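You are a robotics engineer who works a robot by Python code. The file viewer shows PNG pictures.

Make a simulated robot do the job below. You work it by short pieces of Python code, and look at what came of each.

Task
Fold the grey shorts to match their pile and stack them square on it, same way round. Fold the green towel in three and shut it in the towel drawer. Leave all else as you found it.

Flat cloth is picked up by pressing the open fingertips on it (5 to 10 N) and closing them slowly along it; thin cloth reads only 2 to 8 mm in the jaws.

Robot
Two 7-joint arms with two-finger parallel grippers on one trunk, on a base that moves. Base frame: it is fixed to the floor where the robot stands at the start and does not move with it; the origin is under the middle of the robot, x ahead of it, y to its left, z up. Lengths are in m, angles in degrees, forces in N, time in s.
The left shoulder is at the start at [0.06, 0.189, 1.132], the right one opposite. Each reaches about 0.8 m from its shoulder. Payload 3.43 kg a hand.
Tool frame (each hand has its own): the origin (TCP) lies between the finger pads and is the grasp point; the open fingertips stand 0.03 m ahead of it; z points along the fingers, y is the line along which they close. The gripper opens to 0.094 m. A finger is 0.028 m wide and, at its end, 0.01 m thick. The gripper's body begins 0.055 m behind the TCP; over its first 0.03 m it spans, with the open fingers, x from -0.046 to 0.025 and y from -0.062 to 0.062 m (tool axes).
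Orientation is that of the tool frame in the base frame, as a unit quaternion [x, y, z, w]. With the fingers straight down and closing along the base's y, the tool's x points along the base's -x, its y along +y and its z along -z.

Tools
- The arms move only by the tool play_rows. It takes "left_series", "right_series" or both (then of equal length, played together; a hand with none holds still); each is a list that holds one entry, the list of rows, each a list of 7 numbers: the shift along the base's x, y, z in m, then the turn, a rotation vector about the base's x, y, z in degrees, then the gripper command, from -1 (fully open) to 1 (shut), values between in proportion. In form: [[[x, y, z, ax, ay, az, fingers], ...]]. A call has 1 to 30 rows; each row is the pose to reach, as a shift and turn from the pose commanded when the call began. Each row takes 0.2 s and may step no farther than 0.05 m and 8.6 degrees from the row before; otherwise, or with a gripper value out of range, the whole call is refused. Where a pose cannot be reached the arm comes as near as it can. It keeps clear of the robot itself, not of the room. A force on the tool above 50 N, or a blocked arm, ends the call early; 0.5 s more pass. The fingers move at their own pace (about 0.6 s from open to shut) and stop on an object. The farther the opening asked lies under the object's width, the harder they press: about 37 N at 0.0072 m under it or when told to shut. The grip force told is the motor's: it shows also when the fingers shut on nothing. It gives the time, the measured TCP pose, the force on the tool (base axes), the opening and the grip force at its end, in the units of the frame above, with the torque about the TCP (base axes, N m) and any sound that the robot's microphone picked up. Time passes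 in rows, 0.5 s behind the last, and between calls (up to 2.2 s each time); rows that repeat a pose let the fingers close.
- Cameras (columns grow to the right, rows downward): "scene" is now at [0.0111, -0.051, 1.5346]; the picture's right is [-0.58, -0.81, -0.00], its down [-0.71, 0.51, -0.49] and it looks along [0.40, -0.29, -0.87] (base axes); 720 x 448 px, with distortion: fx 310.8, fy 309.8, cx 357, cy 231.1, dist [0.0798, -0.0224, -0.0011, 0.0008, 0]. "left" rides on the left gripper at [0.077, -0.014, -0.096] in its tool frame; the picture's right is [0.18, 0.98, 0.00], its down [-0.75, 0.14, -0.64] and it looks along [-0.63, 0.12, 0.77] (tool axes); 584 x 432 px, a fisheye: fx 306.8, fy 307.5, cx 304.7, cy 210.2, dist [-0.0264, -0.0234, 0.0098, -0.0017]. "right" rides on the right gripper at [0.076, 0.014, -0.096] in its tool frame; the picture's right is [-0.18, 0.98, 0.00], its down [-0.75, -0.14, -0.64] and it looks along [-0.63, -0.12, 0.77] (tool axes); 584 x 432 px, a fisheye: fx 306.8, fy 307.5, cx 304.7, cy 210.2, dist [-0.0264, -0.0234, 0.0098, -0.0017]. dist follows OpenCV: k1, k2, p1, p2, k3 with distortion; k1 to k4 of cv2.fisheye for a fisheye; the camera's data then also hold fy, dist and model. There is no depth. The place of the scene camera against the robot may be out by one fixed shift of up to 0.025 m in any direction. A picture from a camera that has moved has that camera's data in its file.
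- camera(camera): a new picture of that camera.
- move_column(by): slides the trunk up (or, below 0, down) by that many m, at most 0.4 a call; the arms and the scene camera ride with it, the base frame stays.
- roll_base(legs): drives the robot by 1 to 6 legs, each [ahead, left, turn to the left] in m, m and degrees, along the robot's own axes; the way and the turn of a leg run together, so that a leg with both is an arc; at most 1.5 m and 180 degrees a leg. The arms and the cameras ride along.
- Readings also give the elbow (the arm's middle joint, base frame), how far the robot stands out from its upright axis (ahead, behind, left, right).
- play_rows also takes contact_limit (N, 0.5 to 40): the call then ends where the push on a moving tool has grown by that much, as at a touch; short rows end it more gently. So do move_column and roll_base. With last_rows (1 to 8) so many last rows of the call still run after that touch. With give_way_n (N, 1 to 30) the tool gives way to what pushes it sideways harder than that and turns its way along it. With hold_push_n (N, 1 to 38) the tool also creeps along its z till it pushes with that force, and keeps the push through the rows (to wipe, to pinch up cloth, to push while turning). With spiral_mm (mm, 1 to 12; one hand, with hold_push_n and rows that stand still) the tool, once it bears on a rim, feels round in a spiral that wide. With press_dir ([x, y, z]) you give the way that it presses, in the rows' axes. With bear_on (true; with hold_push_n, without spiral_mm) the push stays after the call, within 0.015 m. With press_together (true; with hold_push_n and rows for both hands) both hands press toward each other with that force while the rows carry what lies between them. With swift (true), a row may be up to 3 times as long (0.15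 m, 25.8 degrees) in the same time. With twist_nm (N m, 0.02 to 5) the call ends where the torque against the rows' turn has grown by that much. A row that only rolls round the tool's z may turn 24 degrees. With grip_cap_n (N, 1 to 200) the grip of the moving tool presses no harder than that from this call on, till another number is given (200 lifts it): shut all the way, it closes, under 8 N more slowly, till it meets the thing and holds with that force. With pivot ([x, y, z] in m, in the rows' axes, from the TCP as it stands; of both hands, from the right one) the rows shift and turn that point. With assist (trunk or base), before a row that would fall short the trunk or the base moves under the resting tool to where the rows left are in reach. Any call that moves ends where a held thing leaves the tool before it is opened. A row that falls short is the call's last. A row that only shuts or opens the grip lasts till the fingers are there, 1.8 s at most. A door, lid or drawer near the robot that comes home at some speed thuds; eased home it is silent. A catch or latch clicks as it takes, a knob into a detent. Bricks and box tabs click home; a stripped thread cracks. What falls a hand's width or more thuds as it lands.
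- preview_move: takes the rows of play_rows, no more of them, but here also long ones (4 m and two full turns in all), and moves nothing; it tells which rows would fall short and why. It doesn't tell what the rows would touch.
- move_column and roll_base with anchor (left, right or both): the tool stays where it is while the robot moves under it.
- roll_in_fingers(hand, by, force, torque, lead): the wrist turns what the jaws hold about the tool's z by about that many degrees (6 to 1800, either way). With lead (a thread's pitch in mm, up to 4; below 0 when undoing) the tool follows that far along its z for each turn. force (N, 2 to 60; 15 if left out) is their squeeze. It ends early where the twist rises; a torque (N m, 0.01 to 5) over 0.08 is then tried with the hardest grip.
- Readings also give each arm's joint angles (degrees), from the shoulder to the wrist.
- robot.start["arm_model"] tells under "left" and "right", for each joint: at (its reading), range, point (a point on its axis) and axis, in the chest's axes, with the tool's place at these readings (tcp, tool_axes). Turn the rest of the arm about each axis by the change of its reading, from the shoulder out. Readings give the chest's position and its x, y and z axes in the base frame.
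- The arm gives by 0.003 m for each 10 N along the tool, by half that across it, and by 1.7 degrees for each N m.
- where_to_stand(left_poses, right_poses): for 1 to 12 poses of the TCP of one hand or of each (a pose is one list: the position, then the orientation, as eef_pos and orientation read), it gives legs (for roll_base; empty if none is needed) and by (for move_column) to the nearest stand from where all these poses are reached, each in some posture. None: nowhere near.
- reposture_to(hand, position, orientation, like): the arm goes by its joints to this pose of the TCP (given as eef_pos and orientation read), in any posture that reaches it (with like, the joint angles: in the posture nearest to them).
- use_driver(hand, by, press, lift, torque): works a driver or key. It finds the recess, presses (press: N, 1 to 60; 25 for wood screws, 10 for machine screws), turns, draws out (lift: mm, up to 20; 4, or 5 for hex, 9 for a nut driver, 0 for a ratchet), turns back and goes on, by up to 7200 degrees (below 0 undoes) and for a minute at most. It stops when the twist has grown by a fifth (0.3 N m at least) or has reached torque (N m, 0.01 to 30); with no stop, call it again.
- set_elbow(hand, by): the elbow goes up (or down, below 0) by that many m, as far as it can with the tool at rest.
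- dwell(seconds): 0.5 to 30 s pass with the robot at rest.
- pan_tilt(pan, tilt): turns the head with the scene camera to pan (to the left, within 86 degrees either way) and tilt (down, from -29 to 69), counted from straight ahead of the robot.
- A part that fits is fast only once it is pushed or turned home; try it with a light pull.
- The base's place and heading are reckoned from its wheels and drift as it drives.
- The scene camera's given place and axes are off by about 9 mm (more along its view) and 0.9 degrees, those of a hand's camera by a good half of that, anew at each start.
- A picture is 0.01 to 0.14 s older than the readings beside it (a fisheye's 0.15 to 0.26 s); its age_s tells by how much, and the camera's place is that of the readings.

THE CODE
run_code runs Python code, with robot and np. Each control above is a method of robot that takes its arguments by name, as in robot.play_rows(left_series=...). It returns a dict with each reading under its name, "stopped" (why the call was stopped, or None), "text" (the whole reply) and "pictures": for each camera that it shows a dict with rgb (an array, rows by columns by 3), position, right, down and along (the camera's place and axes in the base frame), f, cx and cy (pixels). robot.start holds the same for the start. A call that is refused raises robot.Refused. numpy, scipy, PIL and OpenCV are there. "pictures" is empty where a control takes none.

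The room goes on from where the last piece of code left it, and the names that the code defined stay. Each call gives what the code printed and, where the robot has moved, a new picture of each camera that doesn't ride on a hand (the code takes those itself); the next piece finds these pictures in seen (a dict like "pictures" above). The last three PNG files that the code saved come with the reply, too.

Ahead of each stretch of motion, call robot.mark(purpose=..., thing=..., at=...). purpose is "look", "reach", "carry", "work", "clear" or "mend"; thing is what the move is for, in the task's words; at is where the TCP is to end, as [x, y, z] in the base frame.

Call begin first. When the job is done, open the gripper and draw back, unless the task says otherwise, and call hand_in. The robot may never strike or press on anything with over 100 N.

Request:
begin()

```text
The code runs in /workdir/runs/start0.
t: 0.0
left_eef_pos: [0.4115, -0.055, 0.8656]
left_orientation: [-0.003, 1.0, -0.002, 0.002]
left_force: [0.0, 0.0, 0.0]
left_moment: [0.0, 0.0, 0.0]
left_width: 0.094
left_grip_force: 0.0
left_joint angles: [-34.7, 41.7, 21.4, 87.8, 0.2, 28.7, 34.9]
left_elbow: [0.2761, 0.039, 1.2909]
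right_eef_pos: [0.2765, -0.3118, 0.8886]
right_orientation: [0.0, 1.0, -0.001, 0.003]
right_force: [0.0, 0.0, 0.0]
right_moment: [0.0, 0.0, 0.0]
right_width: 0.094
right_grip_force: 0.0
right_joint angles: [29.5, 10.8, 41.2, 120.5, 0.1, 7.1, -29.6]
right_elbow: [0.213, -0.276, 1.3582]
trunk travel left (down, up): [-0.704, 0.286]
robot x, y, heading: [-0.0026, 0.0016, -0.1]
stands out: [0.46, 0.23, 0.28, 0.37]
chest position: [0.0015, -0.0012, 1.1315]
chest axes: [[1.0, 0.0, -0.0013], [0.0, 1.0, 0.0012], [0.0013, -0.0012, 1.0]]
head pan, tilt: [-35.5, 60.5]
at 0 s; pictures: scene
```

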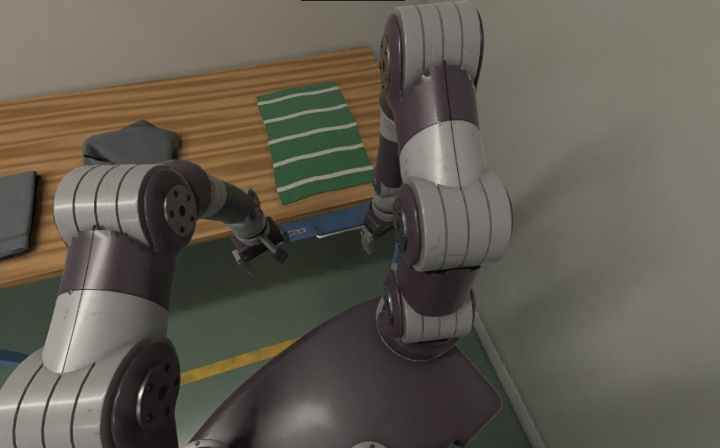

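```python
import os, json
from PIL import Image
print(os.getcwd())
def show(d,ind=0):
    for k,v in d.items():
        if isinstance(v,dict): print(' '*ind,k); show(v,ind+2)
        elif isinstance(v,np.ndarray) and v.size>20: print(' '*ind,k,v.shape)
        else: print(' '*ind,k,str(v)[:400])
show(robot.start)
for c in ['scene','left','right']:
    r=robot.camera(camera=c)
    p=r['pictures'][c]
    im=Image.fromarray(p['rgb'])
    im.resize((im.width*2,im.height*2),Image.LANCZOS).save(f'{c}0.png')
show(r)
```

```text
/workdir/runs/start0
 stopped None
 text t: 0.0
left_eef_pos: [0.4115, -0.055, 0.8656]
left_orientation: [-0.003, 1.0, -0.002, 0.002]
left_force: [0.0, 0.0, 0.0]
left_moment: [0.0, 0.0, 0.0]
left_width: 0.094
left_grip_force: 0.0
left_joint angles: [-34.7, 41.7, 21.4, 87.8, 0.2, 28.7, 34.9]
left_elbow: [0.2761, 0.039, 1.2909]
right_eef_pos: [0.2765, -0.3118, 0.8886]
right_orientation: [0.0, 1.0, -0.001, 0.003]
right_force: [0.0, 0.0, 0.0
 t 0.0
 left_eef_pos [0.4115, -0.055, 0.8656]
 left_orientation [-0.003, 1.0, -0.002, 0.002]
 left_force [0.0, 0.0, 0.0]
 left_moment [0.0, 0.0, 0.0]
 left_width 0.094
 left_grip_force 0.0
 left_joint angles [-34.7, 41.7, 21.4, 87.8, 0.2, 28.7, 34.9]
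 left_elbow [0.2761, 0.039, 1.2909]
 right_eef_pos [0.2765, -0.3118, 0.8886]
 right_orientation [0.0, 1.0, -0.001, 0.003]
 right_force [0.0, 0.0, 0.0]
 right_moment [0.0, 0.0, 0.0]
 right_width 0.094
 right_grip_force 0.0
 right_joint angles [29.5, 10.8, 41.2, 120.5, 0.1, 7.1, -29.6]
 right_elbow [0.213, -0.276, 1.3582]
 trunk travel left (down, up) [-0.704, 0.286]
 robot x, y, heading [-0.0026, 0.0016, -0.1]
 stands out [0.46, 0.23, 0.28, 0.37]
 chest position [0.0015, -0.0012, 1.1315]
 chest axes [[1.0, 0.0, -0.0013], [0.0, 1.0, 0.0012], [0.0013, -0.0012, 1.0]]
 head pan, tilt [-35.5, 60.5]
 pictures
   scene
     position [ 0.0111 -0.051   1.5346]
     right [-5.802e-01 -8.145e-01 -2.000e-04]
     down [-0.7092  0.5054 -0.4916]
     along [ 0.4005 -0.2851 -0.8708]
     f 310.8
     cx 357.0
     cy 231.1
     fy 309.8
     dist [ 0.0798 -0.0224 -0.0011  0.0008  0.    ]
     model radial
     age_s 0.051
     rgb (448, 720, 3)
   right
     position [ 0.199  -0.2972  0.9836]
     right [ 0.1834  0.9831 -0.001 ]
     down [ 0.7508 -0.1394  0.6457]
     along [ 0.6347 -0.1192 -0.7635]
     f 306.8
     cx 304.7
     cy 210.2
     fy 307.5
     dist [-0.0264 -0.0234  0.0098 -0.0017]
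     model fisheye
     age_s 0.208
     rgb (432, 584, 3)
   left
     position [ 0.3343 -0.0697  0.9613]
     right [-0.1891  0.9819 -0.004 ]
     down [0.7509 0.1472 0.6438]
     along [ 0.6328  0.1187 -0.7652]
     f 306.8
     cx 304.7
     cy 210.2
     fy 307.5
     dist [-0.0264 -0.0234  0.0098 -0.0017]
     model fisheye
     age_s 0.179
     rgb (432, 584, 3)
 arm_model
   left
     at [-34.71, 41.75, 21.39, 87.77, 0.17, 28.69, 34.86]
     range [[-129.0, 129.0], [-18.0, 155.0], [-26.0, 95.0], [2.0, 147.0], [-164.0, 164.0], [-115.0, 55.0], [-172.0, 172.0]]
     point [[0.0586, 0.19, -0.0997], [0.0585, 0.1902, 0.0003], [0.1452, 0.1301, 0.1189], [0.2745, 0.0406, 0.16], [0.3341, -0.0007, 0.1013], [0.4078, -0.0518, -0.0592], [0.4082, -0.0522, -0.1292]]
     axis [[-0.0013, 0.0012, 1.0], [0.5694, 0.8221, -0.0002], [0.5694, 0.8221, -0.0002], [0.5694, 0.8221, -0.0002], [-0.4009, 0.2779, 0.873], [0.5672, 0.8235, -0.0017], [-0.0063, 0.0063, 1.0]]
     slides [False, False, False, False, False, False, False]
     tcp [0.4091, -0.0531, -0.2642]
     tool_axes [[-1.0, -0.0052, -0.0062], [-0.0052, 1.0, -0.0064], [0.0063, -0.0063, -1.0]]
   right
     at [29.49, 10.76, 41.2, 120.5, 0.07, 7.12, -29.6]
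     range [[-129.0, 129.0], [-18.0, 155.0], [-26.0, 95.0], [2.0, 147.0], [-164.0, 164.0], [-115.0, 55.0], [-172.0, 172.0]]
     point [[0.0586, -0.1876, -0.0993], [0.0585, -0.1875, 0.0007], [0.0841, -0.2019, 0.1567], [0.2114, -0.2739, 0.2275], [0.2513, -0.2965, 0.1463], [0.2726, -0.3086, -0.036], [0.2731, -0.3089, -0.106]]
     axis [[0.0013, -0.0012, -1.0], [0.4923, 0.8704, -0.0004], [0.4923, 0.8704, -0.0004], [0.4923, 0.8704, -0.0004], [0.1155, -0.0657, -0.9911], [0.4933, 0.8699, -0.0002], [0.0077, -0.0046, -1.0]]
     slides [False, False, False, False, False, False, False]
     tcp [0.2742, -0.3096, -0.241]
     tool_axes [[-1.0, -0.0008, -0.0077], [-0.0008, 1.0, -0.0046], [0.0077, -0.0046, -1.0]]
 stopped None
 text taken
 taken 
 pictures
   right
     position [ 0.199  -0.2972  0.9836]
     right [ 0.1834  0.9831 -0.001 ]
     down [ 0.7508 -0.1394  0.6457]
     along [ 0.6347 -0.1192 -0.7635]
     f 306.8
     cx 304.7
     cy 210.2
     fy 307.5
     dist [-0.0264 -0.0234  0.0098 -0.0017]
     model fisheye
     age_s 0.208
     rgb (432, 584, 3)
at 0 s; pictures: scene0.png, left0.png, right0.png
```

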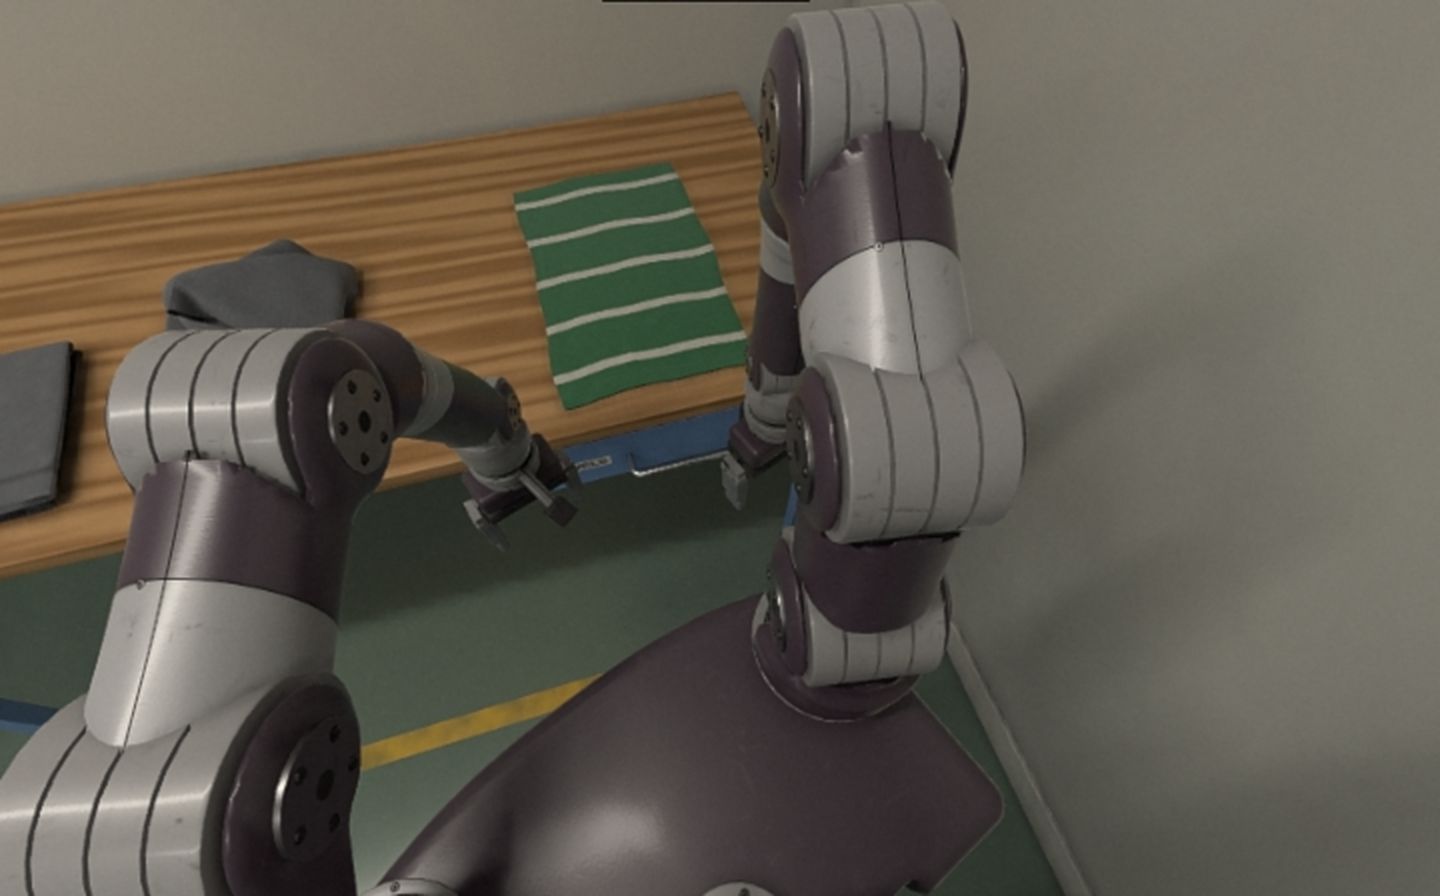

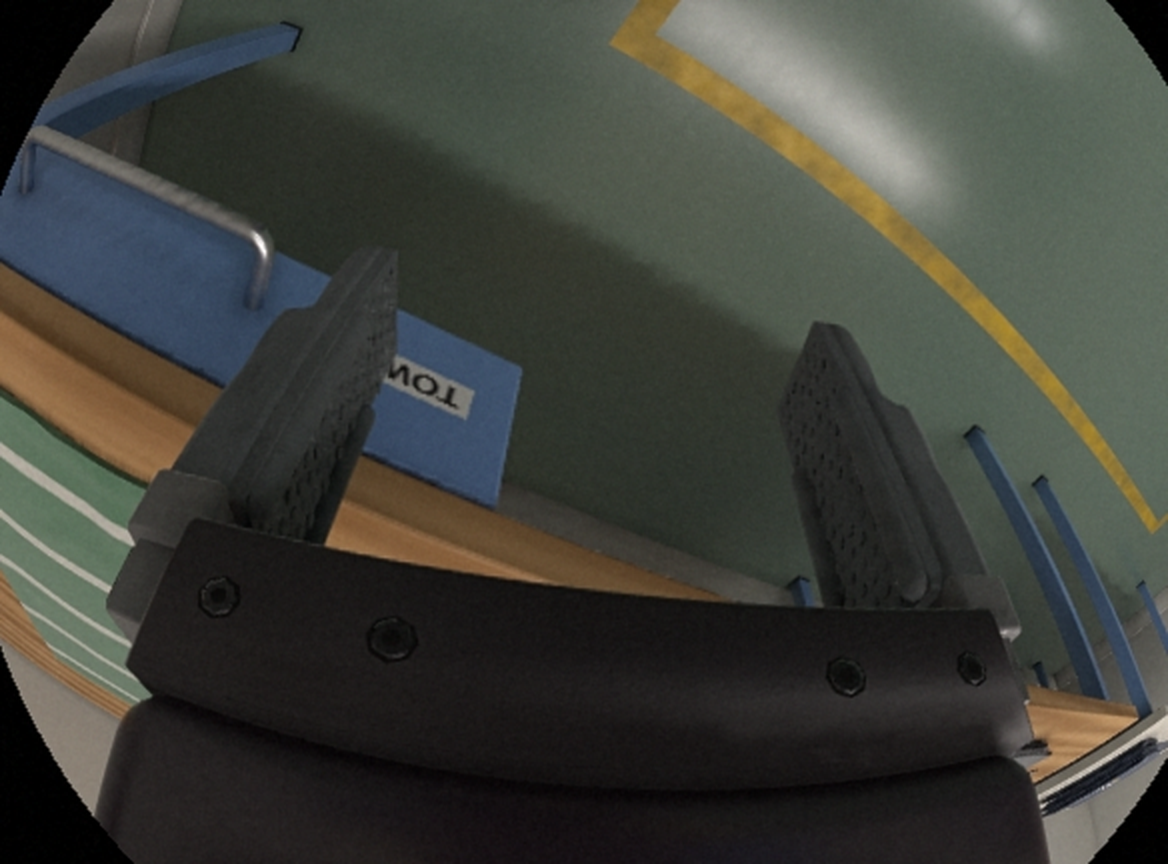

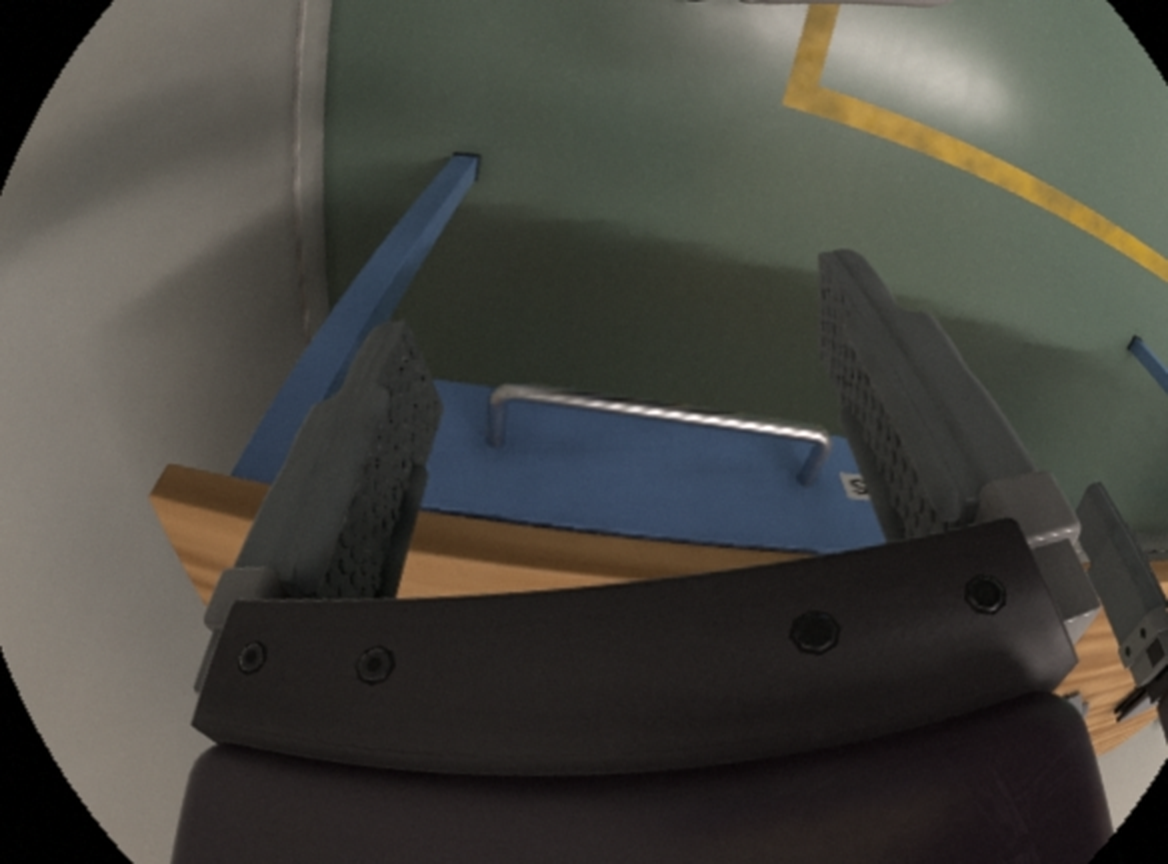

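```python
import cv2
from scipy.spatial.transform import Rotation as Rot
def Kmat(p): return np.array([[p['f'],0,p['cx']],[0,p['fy'],p['cy']],[0,0,1.]])
def Rm(p):
    R=np.array([p['right'],p['down'],p['along']],float)
    u,s,vt=np.linalg.svd(R); return u@vt
def ray(p,uv):
    uv=np.array(uv,float).reshape(-1,1,2)
    if p['model']=='fisheye':
        x=(uv[:,0,0]-p['cx'])/p['f']; y=(uv[:,0,1]-p['cy'])/p['fy']
        td=np.hypot(x,y); th=td.copy(); k=p['dist']
        for _ in range(30):
            th=td/(1+k[0]*th**2+k[1]*th**4+k[2]*th**6+k[3]*th**8)
        s=np.sin(th)/np.maximum(td,1e-9)
        d=np.c_[x*s,y*s,np.cos(th)]
    else:
        n=cv2.undistortPointsIter(uv,Kmat(p),np.array(p['dist'],float),None,None,(3,100,1e-9)).reshape(-1,2)
        d=np.c_[n,np.ones(len(n))]
    d=d@Rm(p); return d/np.linalg.norm(d,axis=1,keepdims=True)
def proj(p,X):
    X=np.array(X,float).reshape(-1,3)
    c=(X-np.array(p['position']))@Rm(p).T
    k=p['dist']
    if p['model']=='fisheye':
        r=np.hypot(c[:,0],c[:,1]); th=np.arctan2(r,c[:,2])
        td=th*(1+k[0]*th**2+k[1]*th**4+k[2]*th**6+k[3]*th**8)
        s=td/np.maximum(r,1e-9)
        uv=np.c_[p['cx']+p['f']*c[:,0]*s,p['cy']+p['fy']*c[:,1]*s]
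        uv[th>1.4]=-1e4
    else:
        x=c[:,0]/c[:,2]; y=c[:,1]/c[:,2]; r2=x*x+y*y
        g=1+k[0]*r2+k[1]*r2**2+k[4]*r2**3
        xd=x*g+2*k[2]*x*y+k[3]*(r2+2*x*x); yd=y*g+k[2]*(r2+2*y*y)+2*k[3]*x*y
        uv=np.c_[p['cx']+p['f']*xd,p['cy']+p['fy']*yd]
        uv[(c[:,2]<=0)|(r2>2.6)]=-1e4
    return uv
def onz(p,uv,z):
    d=ray(p,uv); o=np.array(p['position']); t=(z-o[2])/d[:,2]
    return o+d*t[:,None]
def tri(obs):
    A=np.zeros((3,3));b=np.zeros(3);L=[]
    for p,uv in obs:
        d=ray(p,uv)[0];o=np.array(p['position']);M=np.eye(3)-np.outer(d,d);A+=M;b+=M@o;L.append((M,o))
    X=np.linalg.solve(A,b); return X,[round(float(np.linalg.norm(M@(X-o))),4) for M,o in L]
def cam(c): return robot.camera(camera=c)['pictures'][c]
def save(p,name,s=2,box=None,gain=1.0):
    a=p['rgb'] if isinstance(p,dict) else p
    if gain!=1: a=np.clip(a.astype(float)*gain,0,255).astype(np.uint8)
    im=Image.fromarray(a)
    if box: im=im.crop(box)
    im.resize((int(im.width*s),int(im.height*s)),Image.LANCZOS).save(name)
S0=cam('scene');L0=cam('left');R0=cam('right')
np.set_printoptions(precision=4,suppress=True)
print('handle left bend',tri([(S0,(318,236.5)),(L0,(132,120)),(R0,(413,219))]))
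print('handle left foot',tri([(S0,(315.5,228)),(L0,(127,152)),(R0,(403,240))]))
print('handle right bend',tri([(L0,(16,65)),(R0,(249,196))]))
print('towel corner',tri([(S0,(283,204)),(L0,(75,245))]))
robot.mark(purpose='look',thing='grey shorts and their pile',at=[0.4115,-0.055,0.8656])
r=robot.pan_tilt(pan=5,tilt=45)
print(r['text'])
S1=cam('scene'); save(S1,'s1.png')
```

```text
handle left bend (array([ 0.4483, -0.2124,  0.722 ]), [0.01, 0.0064, 0.0041])
handle left foot (array([ 0.4808, -0.2224,  0.7227]), [0.0131, 0.0093, 0.0051])
handle right bend (array([ 0.3876, -0.395 ,  0.7184]), [0.0005, 0.0005])
towel corner (array([ 0.4639, -0.1644,  0.8846]), [0.0166, 0.0166])
t: 1.5
left_eef_pos: [0.4116, -0.0553, 0.8658]
left_orientation: [-0.003, 1.0, -0.002, 0.001]
left_force: [0.0, 0.2, 0.0]
left_moment: [-0.02, 0.0, 0.0]
left_width: 0.094
left_grip_force: 0.1
left_joint angles: [-34.7, 41.8, 21.3, 87.7, 0.1, 28.9, 34.9]
left_elbow: [0.2761, 0.039, 1.2909]
right_eef_pos: [0.2767, -0.3119, 0.8886]
right_orientation: [0.0, 1.0, -0.001, 0.002]
right_force: [0.2, 0.0, -0.1]
right_moment: [0.0, 0.02, 0.0]
right_width: 0.094
right_grip_force: 0.1
right_joint angles: [29.5, 10.8, 41.2, 120.4, 0.2, 7.2, -29.8]
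right_elbow: [0.213, -0.276, 1.3582]
trunk travel left (down, up): [-0.704, 0.286]
robot x, y, heading: [-0.0026, 0.0016, -0.1]
stands out: [0.46, 0.23, 0.28, 0.37]
chest position: [0.0015, -0.0012, 1.1315]
chest axes: [[1.0, 0.0, -0.0013], [0.0, 1.0, 0.0012], [0.0013, -0.0012, 1.0]]
head pan, tilt: [5.0, 45.1]
at 1 s; pictures: scene, s1.png
```

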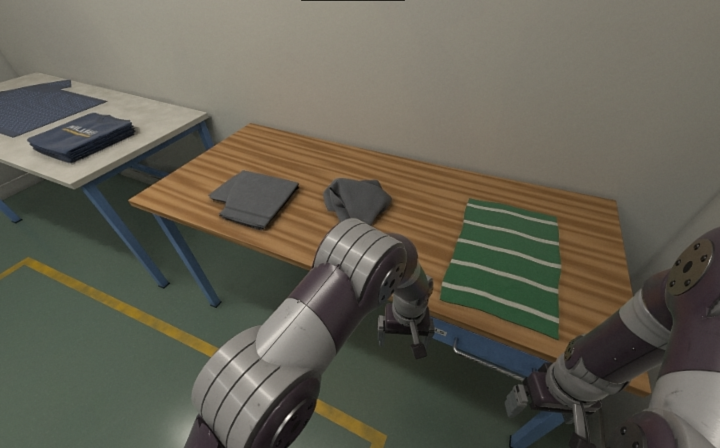

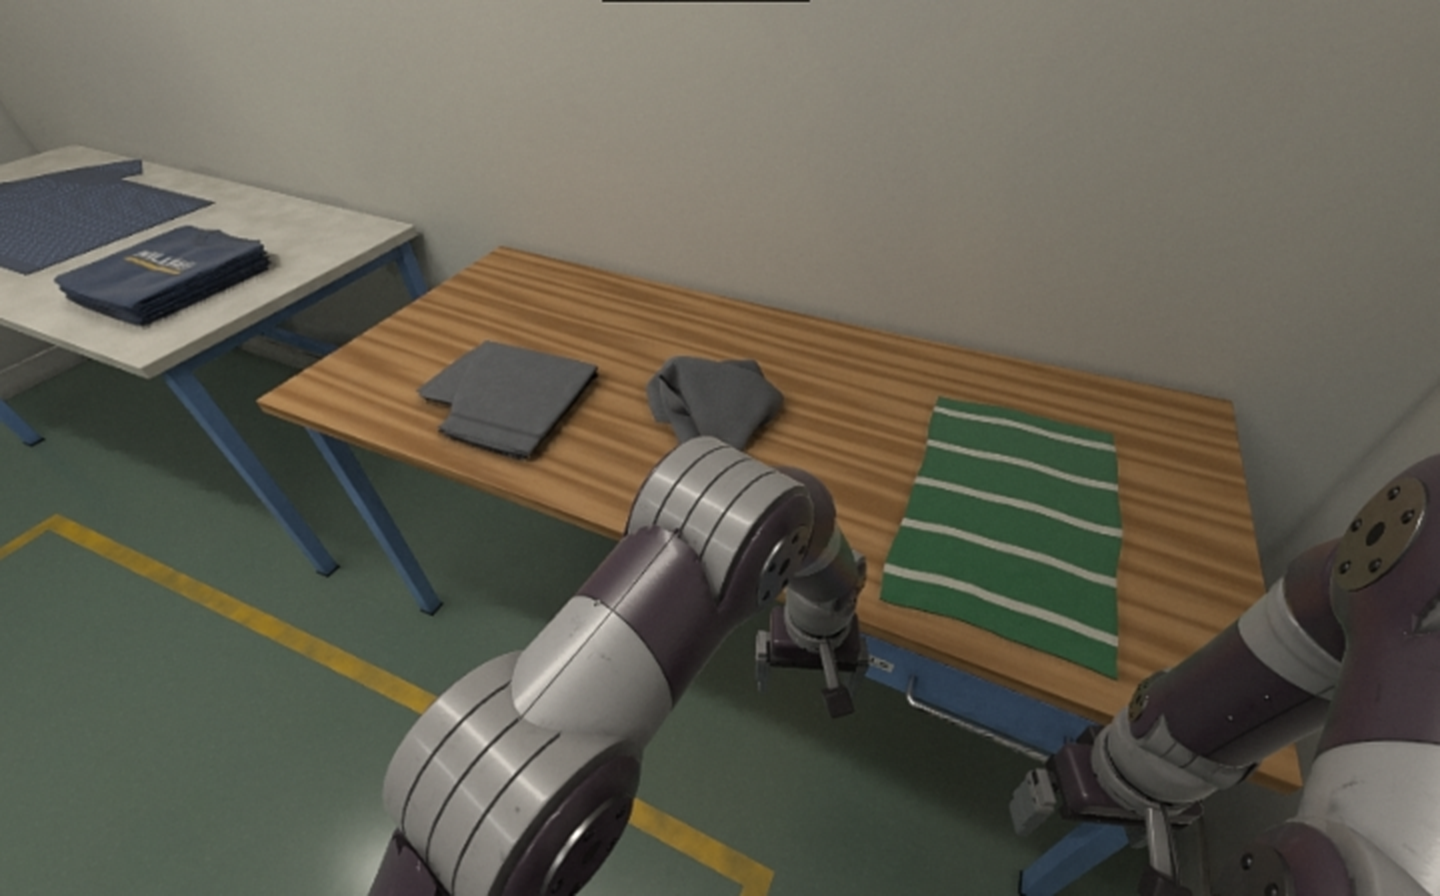

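```python
print('table corner top',tri([(S1,(649,388)),(R0,(75,247))]))
print('handle left bend',tri([(S1,(455,349)),(L0,(132,120)),(R0,(413,219))]))
print('handle left bend',tri([(L0,(132,120)),(R0,(413,219))]))
print('leg',tri([(L0,(146,18)),(R0,(233,79))]))
for z in (0.78,0.8,0.82):
    print(z,onz(S1,[(129,201),(250.5,123),(616,200.5),(649,388),(440,299),(469,198),(557,217),(558,339)],z))
save(S1,'a.png',6,(195,155,405,245),1.5)
save(S0,'b.png',6,(0,100,200,270),1.5)
```

```text
table corner top (array([ 0.3735, -0.6228,  0.7852]), [0.0033, 0.0033])
handle left bend (array([ 0.4519, -0.2161,  0.7238]), [0.0076, 0.0055, 0.0027])
handle left bend (array([ 0.4554, -0.2124,  0.7208]), [0.0004, 0.0004])
leg (array([ 0.4259, -0.5876, -0.0186]), [0.0051, 0.0051])
0.78 [[ 0.9083  0.9506  0.78  ]
 [ 1.5802  0.7093  0.78  ]
 [ 1.0673 -0.8733  0.78  ]
 [ 0.3786 -0.6254  0.78  ]
 [ 0.5677 -0.1861  0.78  ]
 [ 1.0435 -0.3435  0.78  ]
 [ 0.9564 -0.6332  0.78  ]
 [ 0.4776 -0.4703  0.78  ]]
0.8 [[ 0.8863  0.9264  0.8   ]
 [ 1.541   0.6913  0.8   ]
 [ 1.0412 -0.8507  0.8   ]
 [ 0.3702 -0.6092  0.8   ]
 [ 0.5544 -0.1812  0.8   ]
 [ 1.0181 -0.3345  0.8   ]
 [ 0.9331 -0.6167  0.8   ]
 [ 0.4666 -0.458   0.8   ]]
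0.82 [[ 0.8643  0.9023  0.82  ]
 [ 1.5018  0.6733  0.82  ]
 [ 1.0151 -0.8282  0.82  ]
 [ 0.3618 -0.593   0.82  ]
 [ 0.5411 -0.1762  0.82  ]
 [ 0.9926 -0.3255  0.82  ]
 [ 0.9099 -0.6003  0.82  ]
 [ 0.4556 -0.4458  0.82  ]]
at 1 s; pictures: a.png, b.png
```

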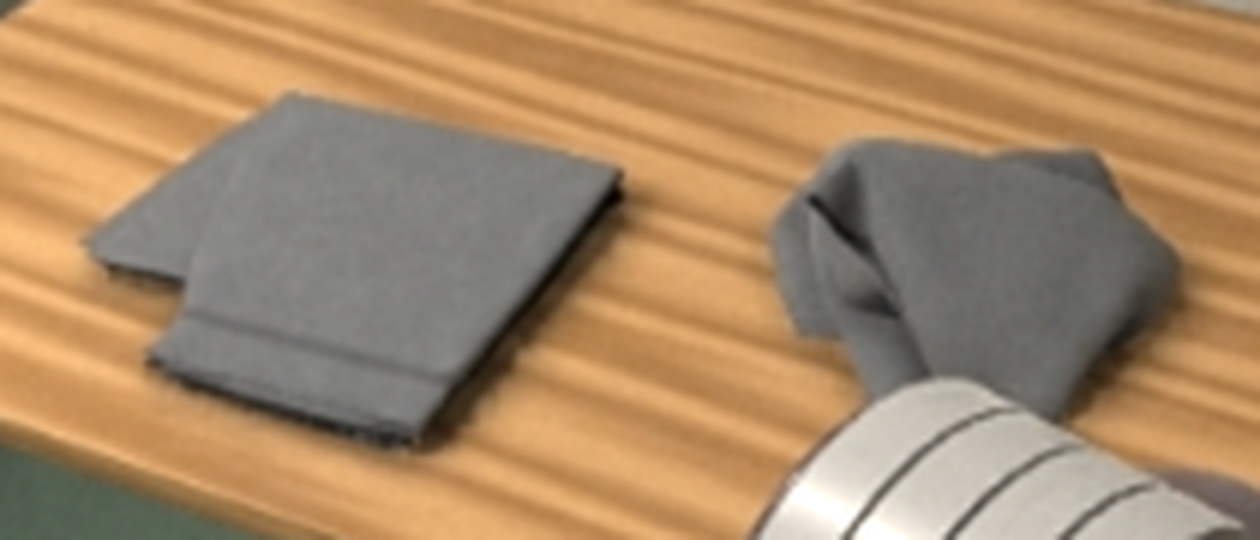

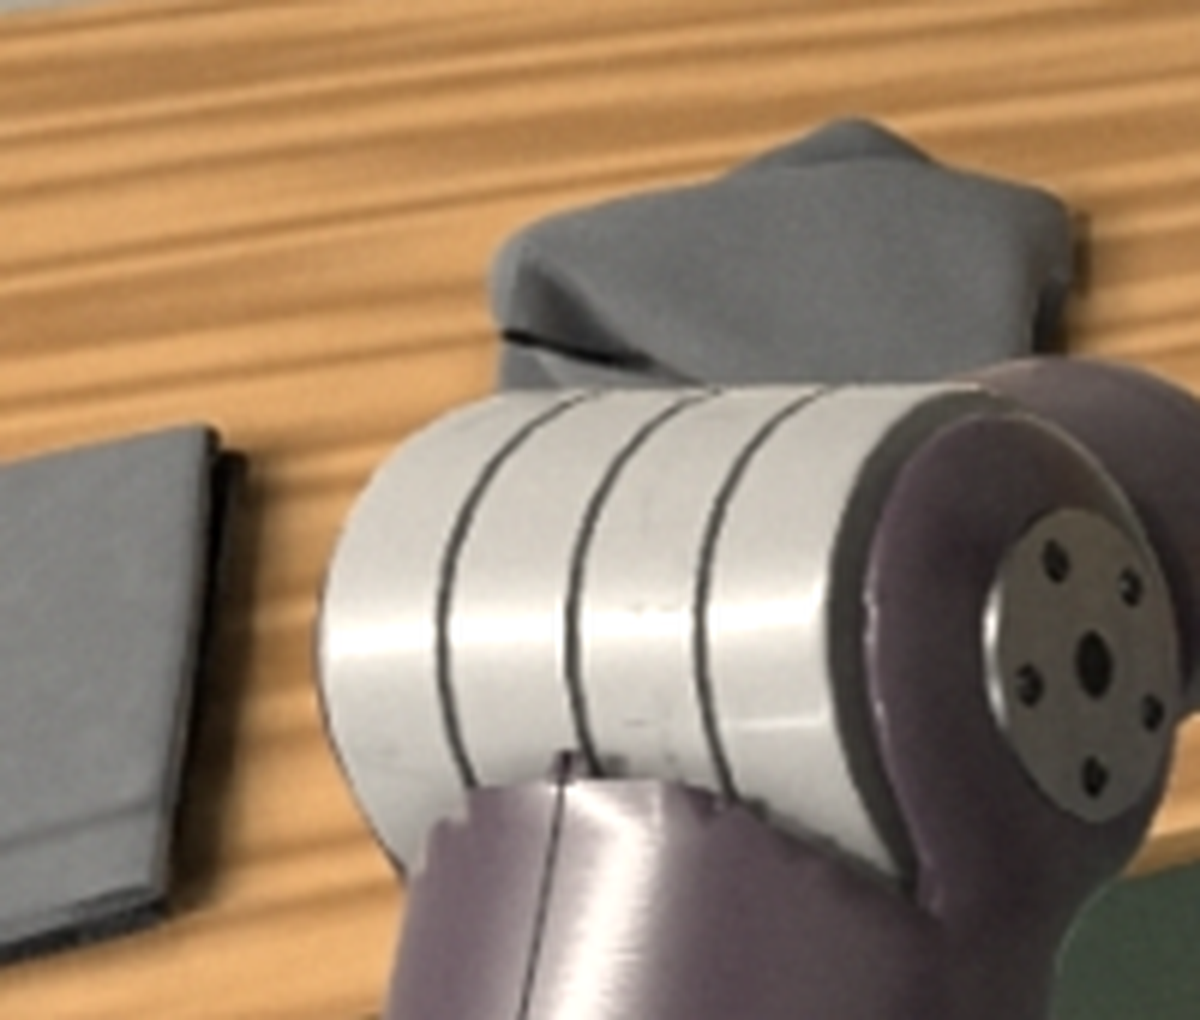

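```python
TH=np.radians(-18.6); ZT=0.79
def setT(th):
    global TH,U,V,RT
    TH=th;U=np.array([np.cos(th),np.sin(th),0]);V=np.array([-np.sin(th),np.cos(th),0]);RT=np.array([U,V,[0,0,1]])
setT(TH)
def T(X): return np.array(X,float)@RT.T
def B(X): return np.array(X,float)@RT
def ortho(p,name,u0,u1,v0,v1,z=None,res=0.001,grid=0.05,gain=1.3,pts=None):
    z=ZT if z is None else z
    us=np.arange(u1,u0,-res);vs=np.arange(v1,v0,-res)
    vv,uu=np.meshgrid(vs,us)
    X=B(np.c_[uu.ravel(),vv.ravel(),np.full(uu.size,z)])
    uv=proj(p,X).astype(np.float32).reshape(len(us),len(vs),2)
    im=cv2.remap(p['rgb'],uv[...,0],uv[...,1],cv2.INTER_CUBIC)
    im=np.clip(im*gain,0,255).astype(np.uint8); raw=im.copy()
    if grid:
        ov=im.copy()
        for u in np.arange(np.ceil(u0/grid)*grid,u1,grid):
            y=int(round((u1-u)/res)); cv2.line(ov,(0,y),(im.shape[1],y),(0,255,255),1)
        for v in np.arange(np.ceil(v0/grid)*grid,v1,grid):
            x=int(round((v1-v)/res)); cv2.line(ov,(x,0),(x,im.shape[0]),(0,255,255),1)
        im=cv2.addWeighted(ov,0.22,im,0.78,0)
        for u in np.arange(np.ceil(u0/grid)*grid,u1,grid):
            y=int(round((u1-u)/res)); cv2.putText(im,f'{u:.2f}',(2,y+4),0,0.4,(255,255,0),1,cv2.LINE_AA)
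        for v in np.arange(np.ceil(v0/grid)*grid,v1,grid):
            x=int(round((v1-v)/res)); cv2.putText(im,f'{v:.2f}',(x-14,12),0,0.36,(255,255,0),1,cv2.LINE_AA)
    if pts is not None:
        for q in pts: cv2.circle(im,(int(round((v1-q[1])/res)),int(round((u1-q[0])/res))),3,(255,0,0),-1)
    if name: Image.fromarray(im).save(name)
    return raw
ortho(S1,'a.png',0.45,1.35,-0.55,1.25,res=0.00125,grid=0.1);
```

```text
at 1 s; pictures: a.png
```

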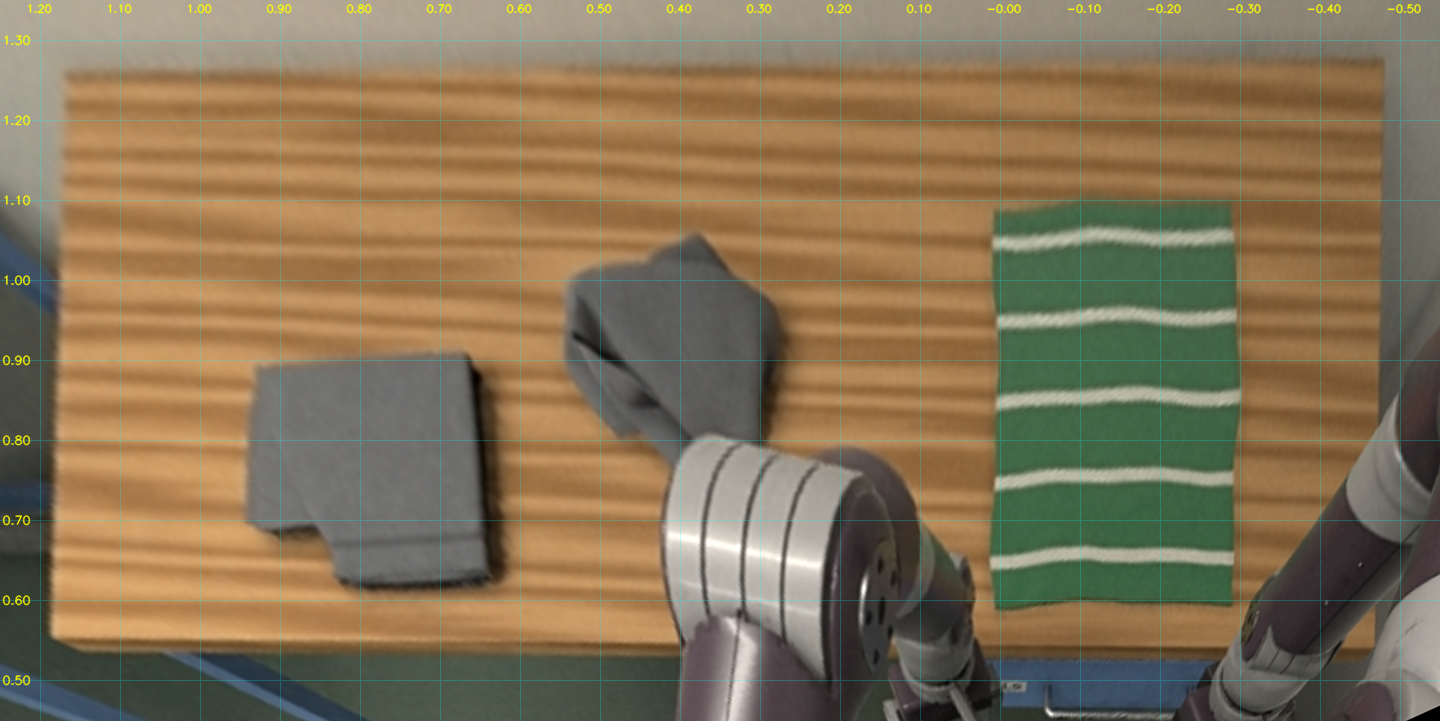

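```python
for z in (0.1,0.2,0.3): print(z,onz(R0,[(375,1),(470,1),(345,1)],z))
AM=robot.start['arm_model']
def fk(h,q):
    m=AM[h];R=np.eye(3);t=np.zeros(3);P=[]
    for i in range(7):
        a=np.array(m['axis'][i]);a/=np.linalg.norm(a);p=np.array(m['point'][i])
        P.append(R@p+t)
        Ri=Rot.from_rotvec(a*np.radians(q[i]-m['at'][i])).as_matrix()
        t=R@(p-Ri@p)+t;R=R@Ri
    return R@np.array(m['tcp'])+t,R@np.array(m['tool_axes']).T,np.array(P)
for h in AM:
    P=np.array(AM[h]['point']);print(h,np.linalg.norm(np.diff(P,axis=0),axis=1),np.linalg.norm(P[5]-P[3]),np.linalg.norm(np.array(AM[h]['tcp'])-P[5]))
    print(fk(h,[0]*7))
print(robot.preview_move(left_series=[[[-0.08,0.40,0.15,0,0,0,-1]]],right_series=[[[0.05,-0.03,0.13,0,0,0,-1]]])['text'])
for dx in (0.2,0.25,0.3):
    print(robot.preview_move(left_series=[[[dx,0.24,-0.04,0,0,0,-1]]])['text'])
```

```text
0.1 [[ 0.2311 -0.1078  0.1   ]
 [ 0.2248  0.1966  0.1   ]
 [ 0.2237 -0.1914  0.1   ]]
0.2 [[ 0.2275 -0.1293  0.2   ]
 [ 0.2219  0.1407  0.2   ]
 [ 0.2209 -0.2034  0.2   ]]
0.3 [[ 0.2239 -0.1507  0.3   ]
 [ 0.219   0.0848  0.3   ]
 [ 0.2181 -0.2153  0.3   ]]
left [0.1    0.1587 0.1625 0.0933 0.1839 0.07  ] 0.2726816642167199 0.2050082437366849
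(array([0.0574, 0.191 , 0.7933]), array([[ 1.    , -0.0001, -0.0013],
       [ 0.0001,  1.    ,  0.0012],
       [ 0.0013, -0.0011,  1.    ]]), array([[ 0.0586,  0.19  , -0.0997],
       [ 0.0584,  0.1902,  0.0003],
       [ 0.0583,  0.1903,  0.159 ],
       [ 0.0927,  0.1905,  0.3179],
       [ 0.0579,  0.1906,  0.4044],
       [ 0.0577,  0.1908,  0.5883],
       [ 0.0576,  0.1909,  0.6583]]))
right [0.1    0.1587 0.1625 0.0933 0.1839 0.07  ] 0.272730233014237 0.20500868274295114
(array([ 0.0574, -0.1866,  0.7937]), array([[ 1.    ,  0.0002, -0.0012],
       [-0.0002,  1.    ,  0.0012],
       [ 0.0012, -0.0012,  1.    ]]), array([[ 0.0586, -0.1876, -0.0993],
       [ 0.0585, -0.1875,  0.0007],
       [ 0.0583, -0.1873,  0.1594],
       [ 0.0927, -0.1871,  0.3182],
       [ 0.058 , -0.187 ,  0.4048],
       [ 0.0577, -0.1868,  0.5887],
       [ 0.0576, -0.1867,  0.6587]]))
every row is in reach
every row is in reach
left hand would fall short: row 1 (row 1: joint 6 at its end (1 is at the shoulder); short by 0.055 m and 0.0 degrees; no clear posture reaches the last pose from here; it does with the base 0.1 m ahead and 0.0 to the left; it does with the tool turned by [21.0, -21.0, 0.0] degrees about the base axes; with assist the robot looks for a place from which the rows are in reach)
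left hand would fall short: row 1 (row 1: joint 6 at its end (1 is at the shoulder); short by 0.119 m and 0.0 degrees; no clear posture reaches the last pose from here; it does with the base 0.2 m ahead and 0.0 to the left; with assist the robot looks for a place from which the rows are in reach)
at 1 s; pictures: scene
```

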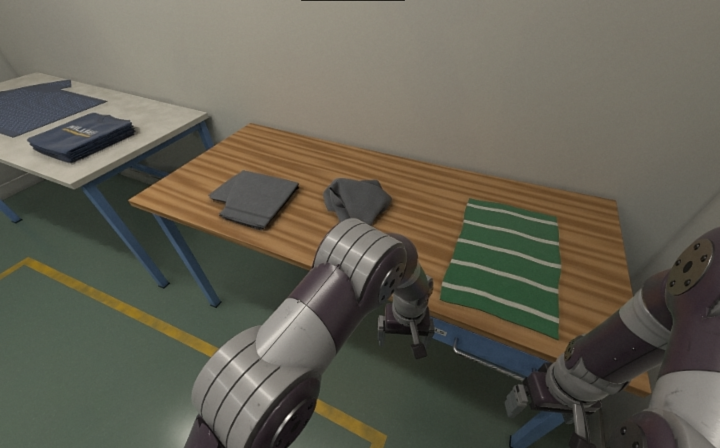

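```python
from scipy.interpolate import PchipInterpolator
from scipy.spatial.transform import Slerp
RD=Rot.from_quat([0,1,0,0])
def ori(yaw=0,pitch=0,roll=0,az=None):
    # table-frame orientation; az: direction of the lean (default: along yaw)
    if az is None: return Rot.from_euler('z',yaw,degrees=True)*Rot.from_euler('y',-pitch,degrees=True)*Rot.from_euler('x',roll,degrees=True)*RD
    a=np.radians(az); ax=np.array([np.sin(a),-np.cos(a),0])
    return Rot.from_rotvec(ax*np.radians(pitch))*Rot.from_euler('z',yaw,degrees=True)*RD
last=r; G={'left':-1.,'right':-1.}
def pose(h):
    return T(last[h+'_eef_pos']), Rot.from_euler('z',-TH)*Rot.from_quat(last[h+'_orientation'])
def rep(r=None):
    global last
    if r is not None and 'left_eef_pos' in r: last=r
    r=last
    print('t',r['t'],'stopped:',r['stopped'],'| base',r['robot x, y, heading'],'chest z',r['chest position'][2])
    for h in ('left','right'):
        p,R=pose(h); M=R.as_matrix()
        print(' ',h,p,'z',M[:,2].round(2),'y',M[:,1].round(2),'F',T(r[h+'_force']).round(1),'w',r[h+'_width'],'gf',r[h+'_grip_force'],'q',r[h+'_joint angles'])
    known=('t:','left_','right_','trunk travel','robot x','stands out','chest','head pan')
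    for l in r['text'].split('\n'):
        if not l.startswith(known): print('  >>',l)
def path(h,wps,ns,ease=True):
    # wps: list of (pos,rot,grip) in table frame, None keeps; ns: rows per leg
    p,R=pose(h);P=[p];Rs=[R];g=[G[h]]
    for w in wps:
        w=list(w)+[None]*(3-len(w))
        P.append(P[-1] if w[0] is None else np.array(w[0],float));Rs.append(Rs[-1] if w[1] is None else w[1]);g.append(g[-1] if w[2] is None else w[2])
    tk=np.r_[0,np.cumsum(ns)];t=np.arange(1,tk[-1]+1)
    PP=PchipInterpolator(tk,np.array(P))(t) if len(P)>2 else P[0]+np.outer(t/tk[-1],P[1]-P[0])
    RR=Slerp(tk,Rot.concatenate(Rs))(t);gg=np.interp(t,tk,g)
    return [(PP[i],RR[i],gg[i]) for i in range(len(t))]
def torows(h,pl,start=None):
    p,R=pose(h) if start is None else start
    rows=[]
    for q,Q,g in pl:
        rows.append([*map(float,B(q-p)),*map(float,B((Q*R.inv()).as_rotvec(degrees=True))),float(np.clip(g,-1,1))])
    return rows
def steps(rows):
    a=np.array([[0]*7]+rows);d=np.linalg.norm(np.diff(a[:,:3],axis=0),axis=1).max()
    R=Rot.from_rotvec(a[:,3:6],degrees=True);e=np.degrees((R[1:]*R[:-1].inv()).magnitude()).max()
    return round(d,4),round(e,2)
def play(L=None,R=None,preview=False,quiet=False,**kw):
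    a={}
    if L is not None: a['left_series']=[torows('left',L)]
    if R is not None: a['right_series']=[torows('right',R)]
    if preview:
        print('steps',[steps(v[0]) for v in a.values()],len(list(a.values())[0][0]),robot.preview_move(**a)['text']);return
    r=robot.play_rows(**a,**kw)
    if L is not None: G['left']=L[-1][2]
    if R is not None: G['right']=R[-1][2]
    global last
    last=r
    if not quiet or r['stopped']: rep(r)
    return r
def mark(purpose,thing,at): robot.mark(purpose=purpose,thing=thing,at=[round(float(x),3) for x in B(at)])
def gw(w): return 1-2*w/0.094
Lp=path('left',[(T([0.39,0.10,0.95]),None),(T([0.29,0.40,1.0]),ori(18.6+20,10))],[4,8])
Rp=path('right',[(T([0.28,-0.40,1.0]),ori(18.6-20,10))],[12])
play(Lp,Rp,preview=True)
print('wall',T(onz(R0,[(163,100),(163,30)],0)))
mark('reach','grey shorts',T([0.29,0.40,1.0]))
play(Lp,Rp)
```

```text
steps [(np.float64(0.0471), np.float64(2.75)), (np.float64(0.0118), np.float64(1.85))] 12 every row is in reach
wall [[ 0.668  -0.6773  0.    ]
 [ 0.4056 -0.6729  0.    ]]
t 4.9 stopped: None | base [-0.0026, 0.0016, -0.1] chest z 1.1314
  left [0.1461 0.472  1.0006] z [ 0.14  0.11 -0.98] y [-0.62  0.78 -0.  ] F [-0.2  0.2  0.5] w 0.094 gf 0.1 q [45.6, 1.6, 25.8, 121.1, 11.1, 22.8, -35.5]
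  right [ 0.3913 -0.2883  1.0012] z [ 0.17 -0.01 -0.98] y [ 0.02  1.   -0.  ] F [-0.2  0.2  0. ] w 0.094 gf 0.1 q [46.6, -2.1, 29.7, 120.7, 10.7, 23.1, -36.4]
  >> left joints allow a turn about the tool's z of: [140.0, -210.0]
  >> right joints allow a turn about the tool's z of: [210.0, -130.0]
at 5 s; pictures: scene
```

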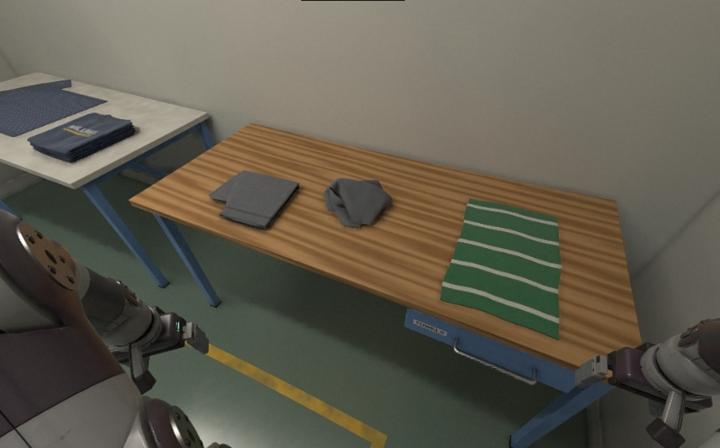

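```python
S2=cam('scene')
def basepose():
    x,y,h=last['robot x, y, heading']; return T([x,y,0])[:2],h-np.degrees(TH)
def legto(u,v,hd=0):
    x,y,h=last['robot x, y, heading']; d=B([u,v,0])[:2]-[x,y]; dh=np.degrees(TH)+hd-h
    a=np.radians(h+dh/2); c,s=np.cos(a),np.sin(a); k=1/np.sinc(np.radians(dh/2)/np.pi)
    return [float(k*(c*d[0]+s*d[1])),float(k*(-s*d[0]+c*d[1])),float(dh)]
leg=legto(0.31,0.37);print(leg)
mark('reach','grey shorts',[0.6,0.77,1.0])
rep(robot.roll_base(legs=[leg]))
print(basepose())
mark('look','grey shorts',pose('left')[0])
rep(robot.pan_tilt(pan=0,tilt=58))
S3=cam('scene');save(S3,'s.png')
ortho(S3,'a.png',0.5,1.15,0.15,1.05,res=0.00065);
```

```text
[0.36987365202569217, 0.3155711730456251, -18.5]
t 8.0 stopped: None | base [0.4209, 0.2538, -18.2] chest z 1.1317
  left [0.6048 0.7773 1.0012] z [ 0.16  0.06 -0.98] y [-0.35  0.94  0.  ] F [-0.5  0.2  0.1] w 0.094 gf 0.1 q [45.7, 1.6, 25.8, 121.0, 11.1, 22.9, -35.5]
  right [ 0.5987 -0.0225  1.0008] z [ 0.16 -0.06 -0.98] y [ 0.33  0.94 -0.  ] F [ 0.1  0.1 -0.2] w 0.094 gf 0.1 q [47.0, -2.1, 29.8, 120.6, 11.5, 23.2, -37.4]
(array([0.318 , 0.3748]), np.float64(0.40000000000000213))
t 9.1 stopped: None | base [0.4208, 0.2538, -18.2] chest z 1.1315
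  left [0.6054 0.7778 1.001 ] z [ 0.16  0.06 -0.98] y [-0.35  0.94 -0.  ] F [-0.5  0.3  0.2] w 0.094 gf 0.1 q [45.7, 1.6, 25.8, 121.1, 11.1, 22.8, -35.6]
  right [ 0.5991 -0.0223  1.0008] z [ 0.16 -0.06 -0.98] y [ 0.33  0.94 -0.  ] F [ 0.2 -0.2  0.1] w 0.094 gf 0.0 q [47.0, -2.1, 29.8, 120.6, 11.5, 23.2, -37.5]
at 9 s; pictures: scene, s.png, a.png
```

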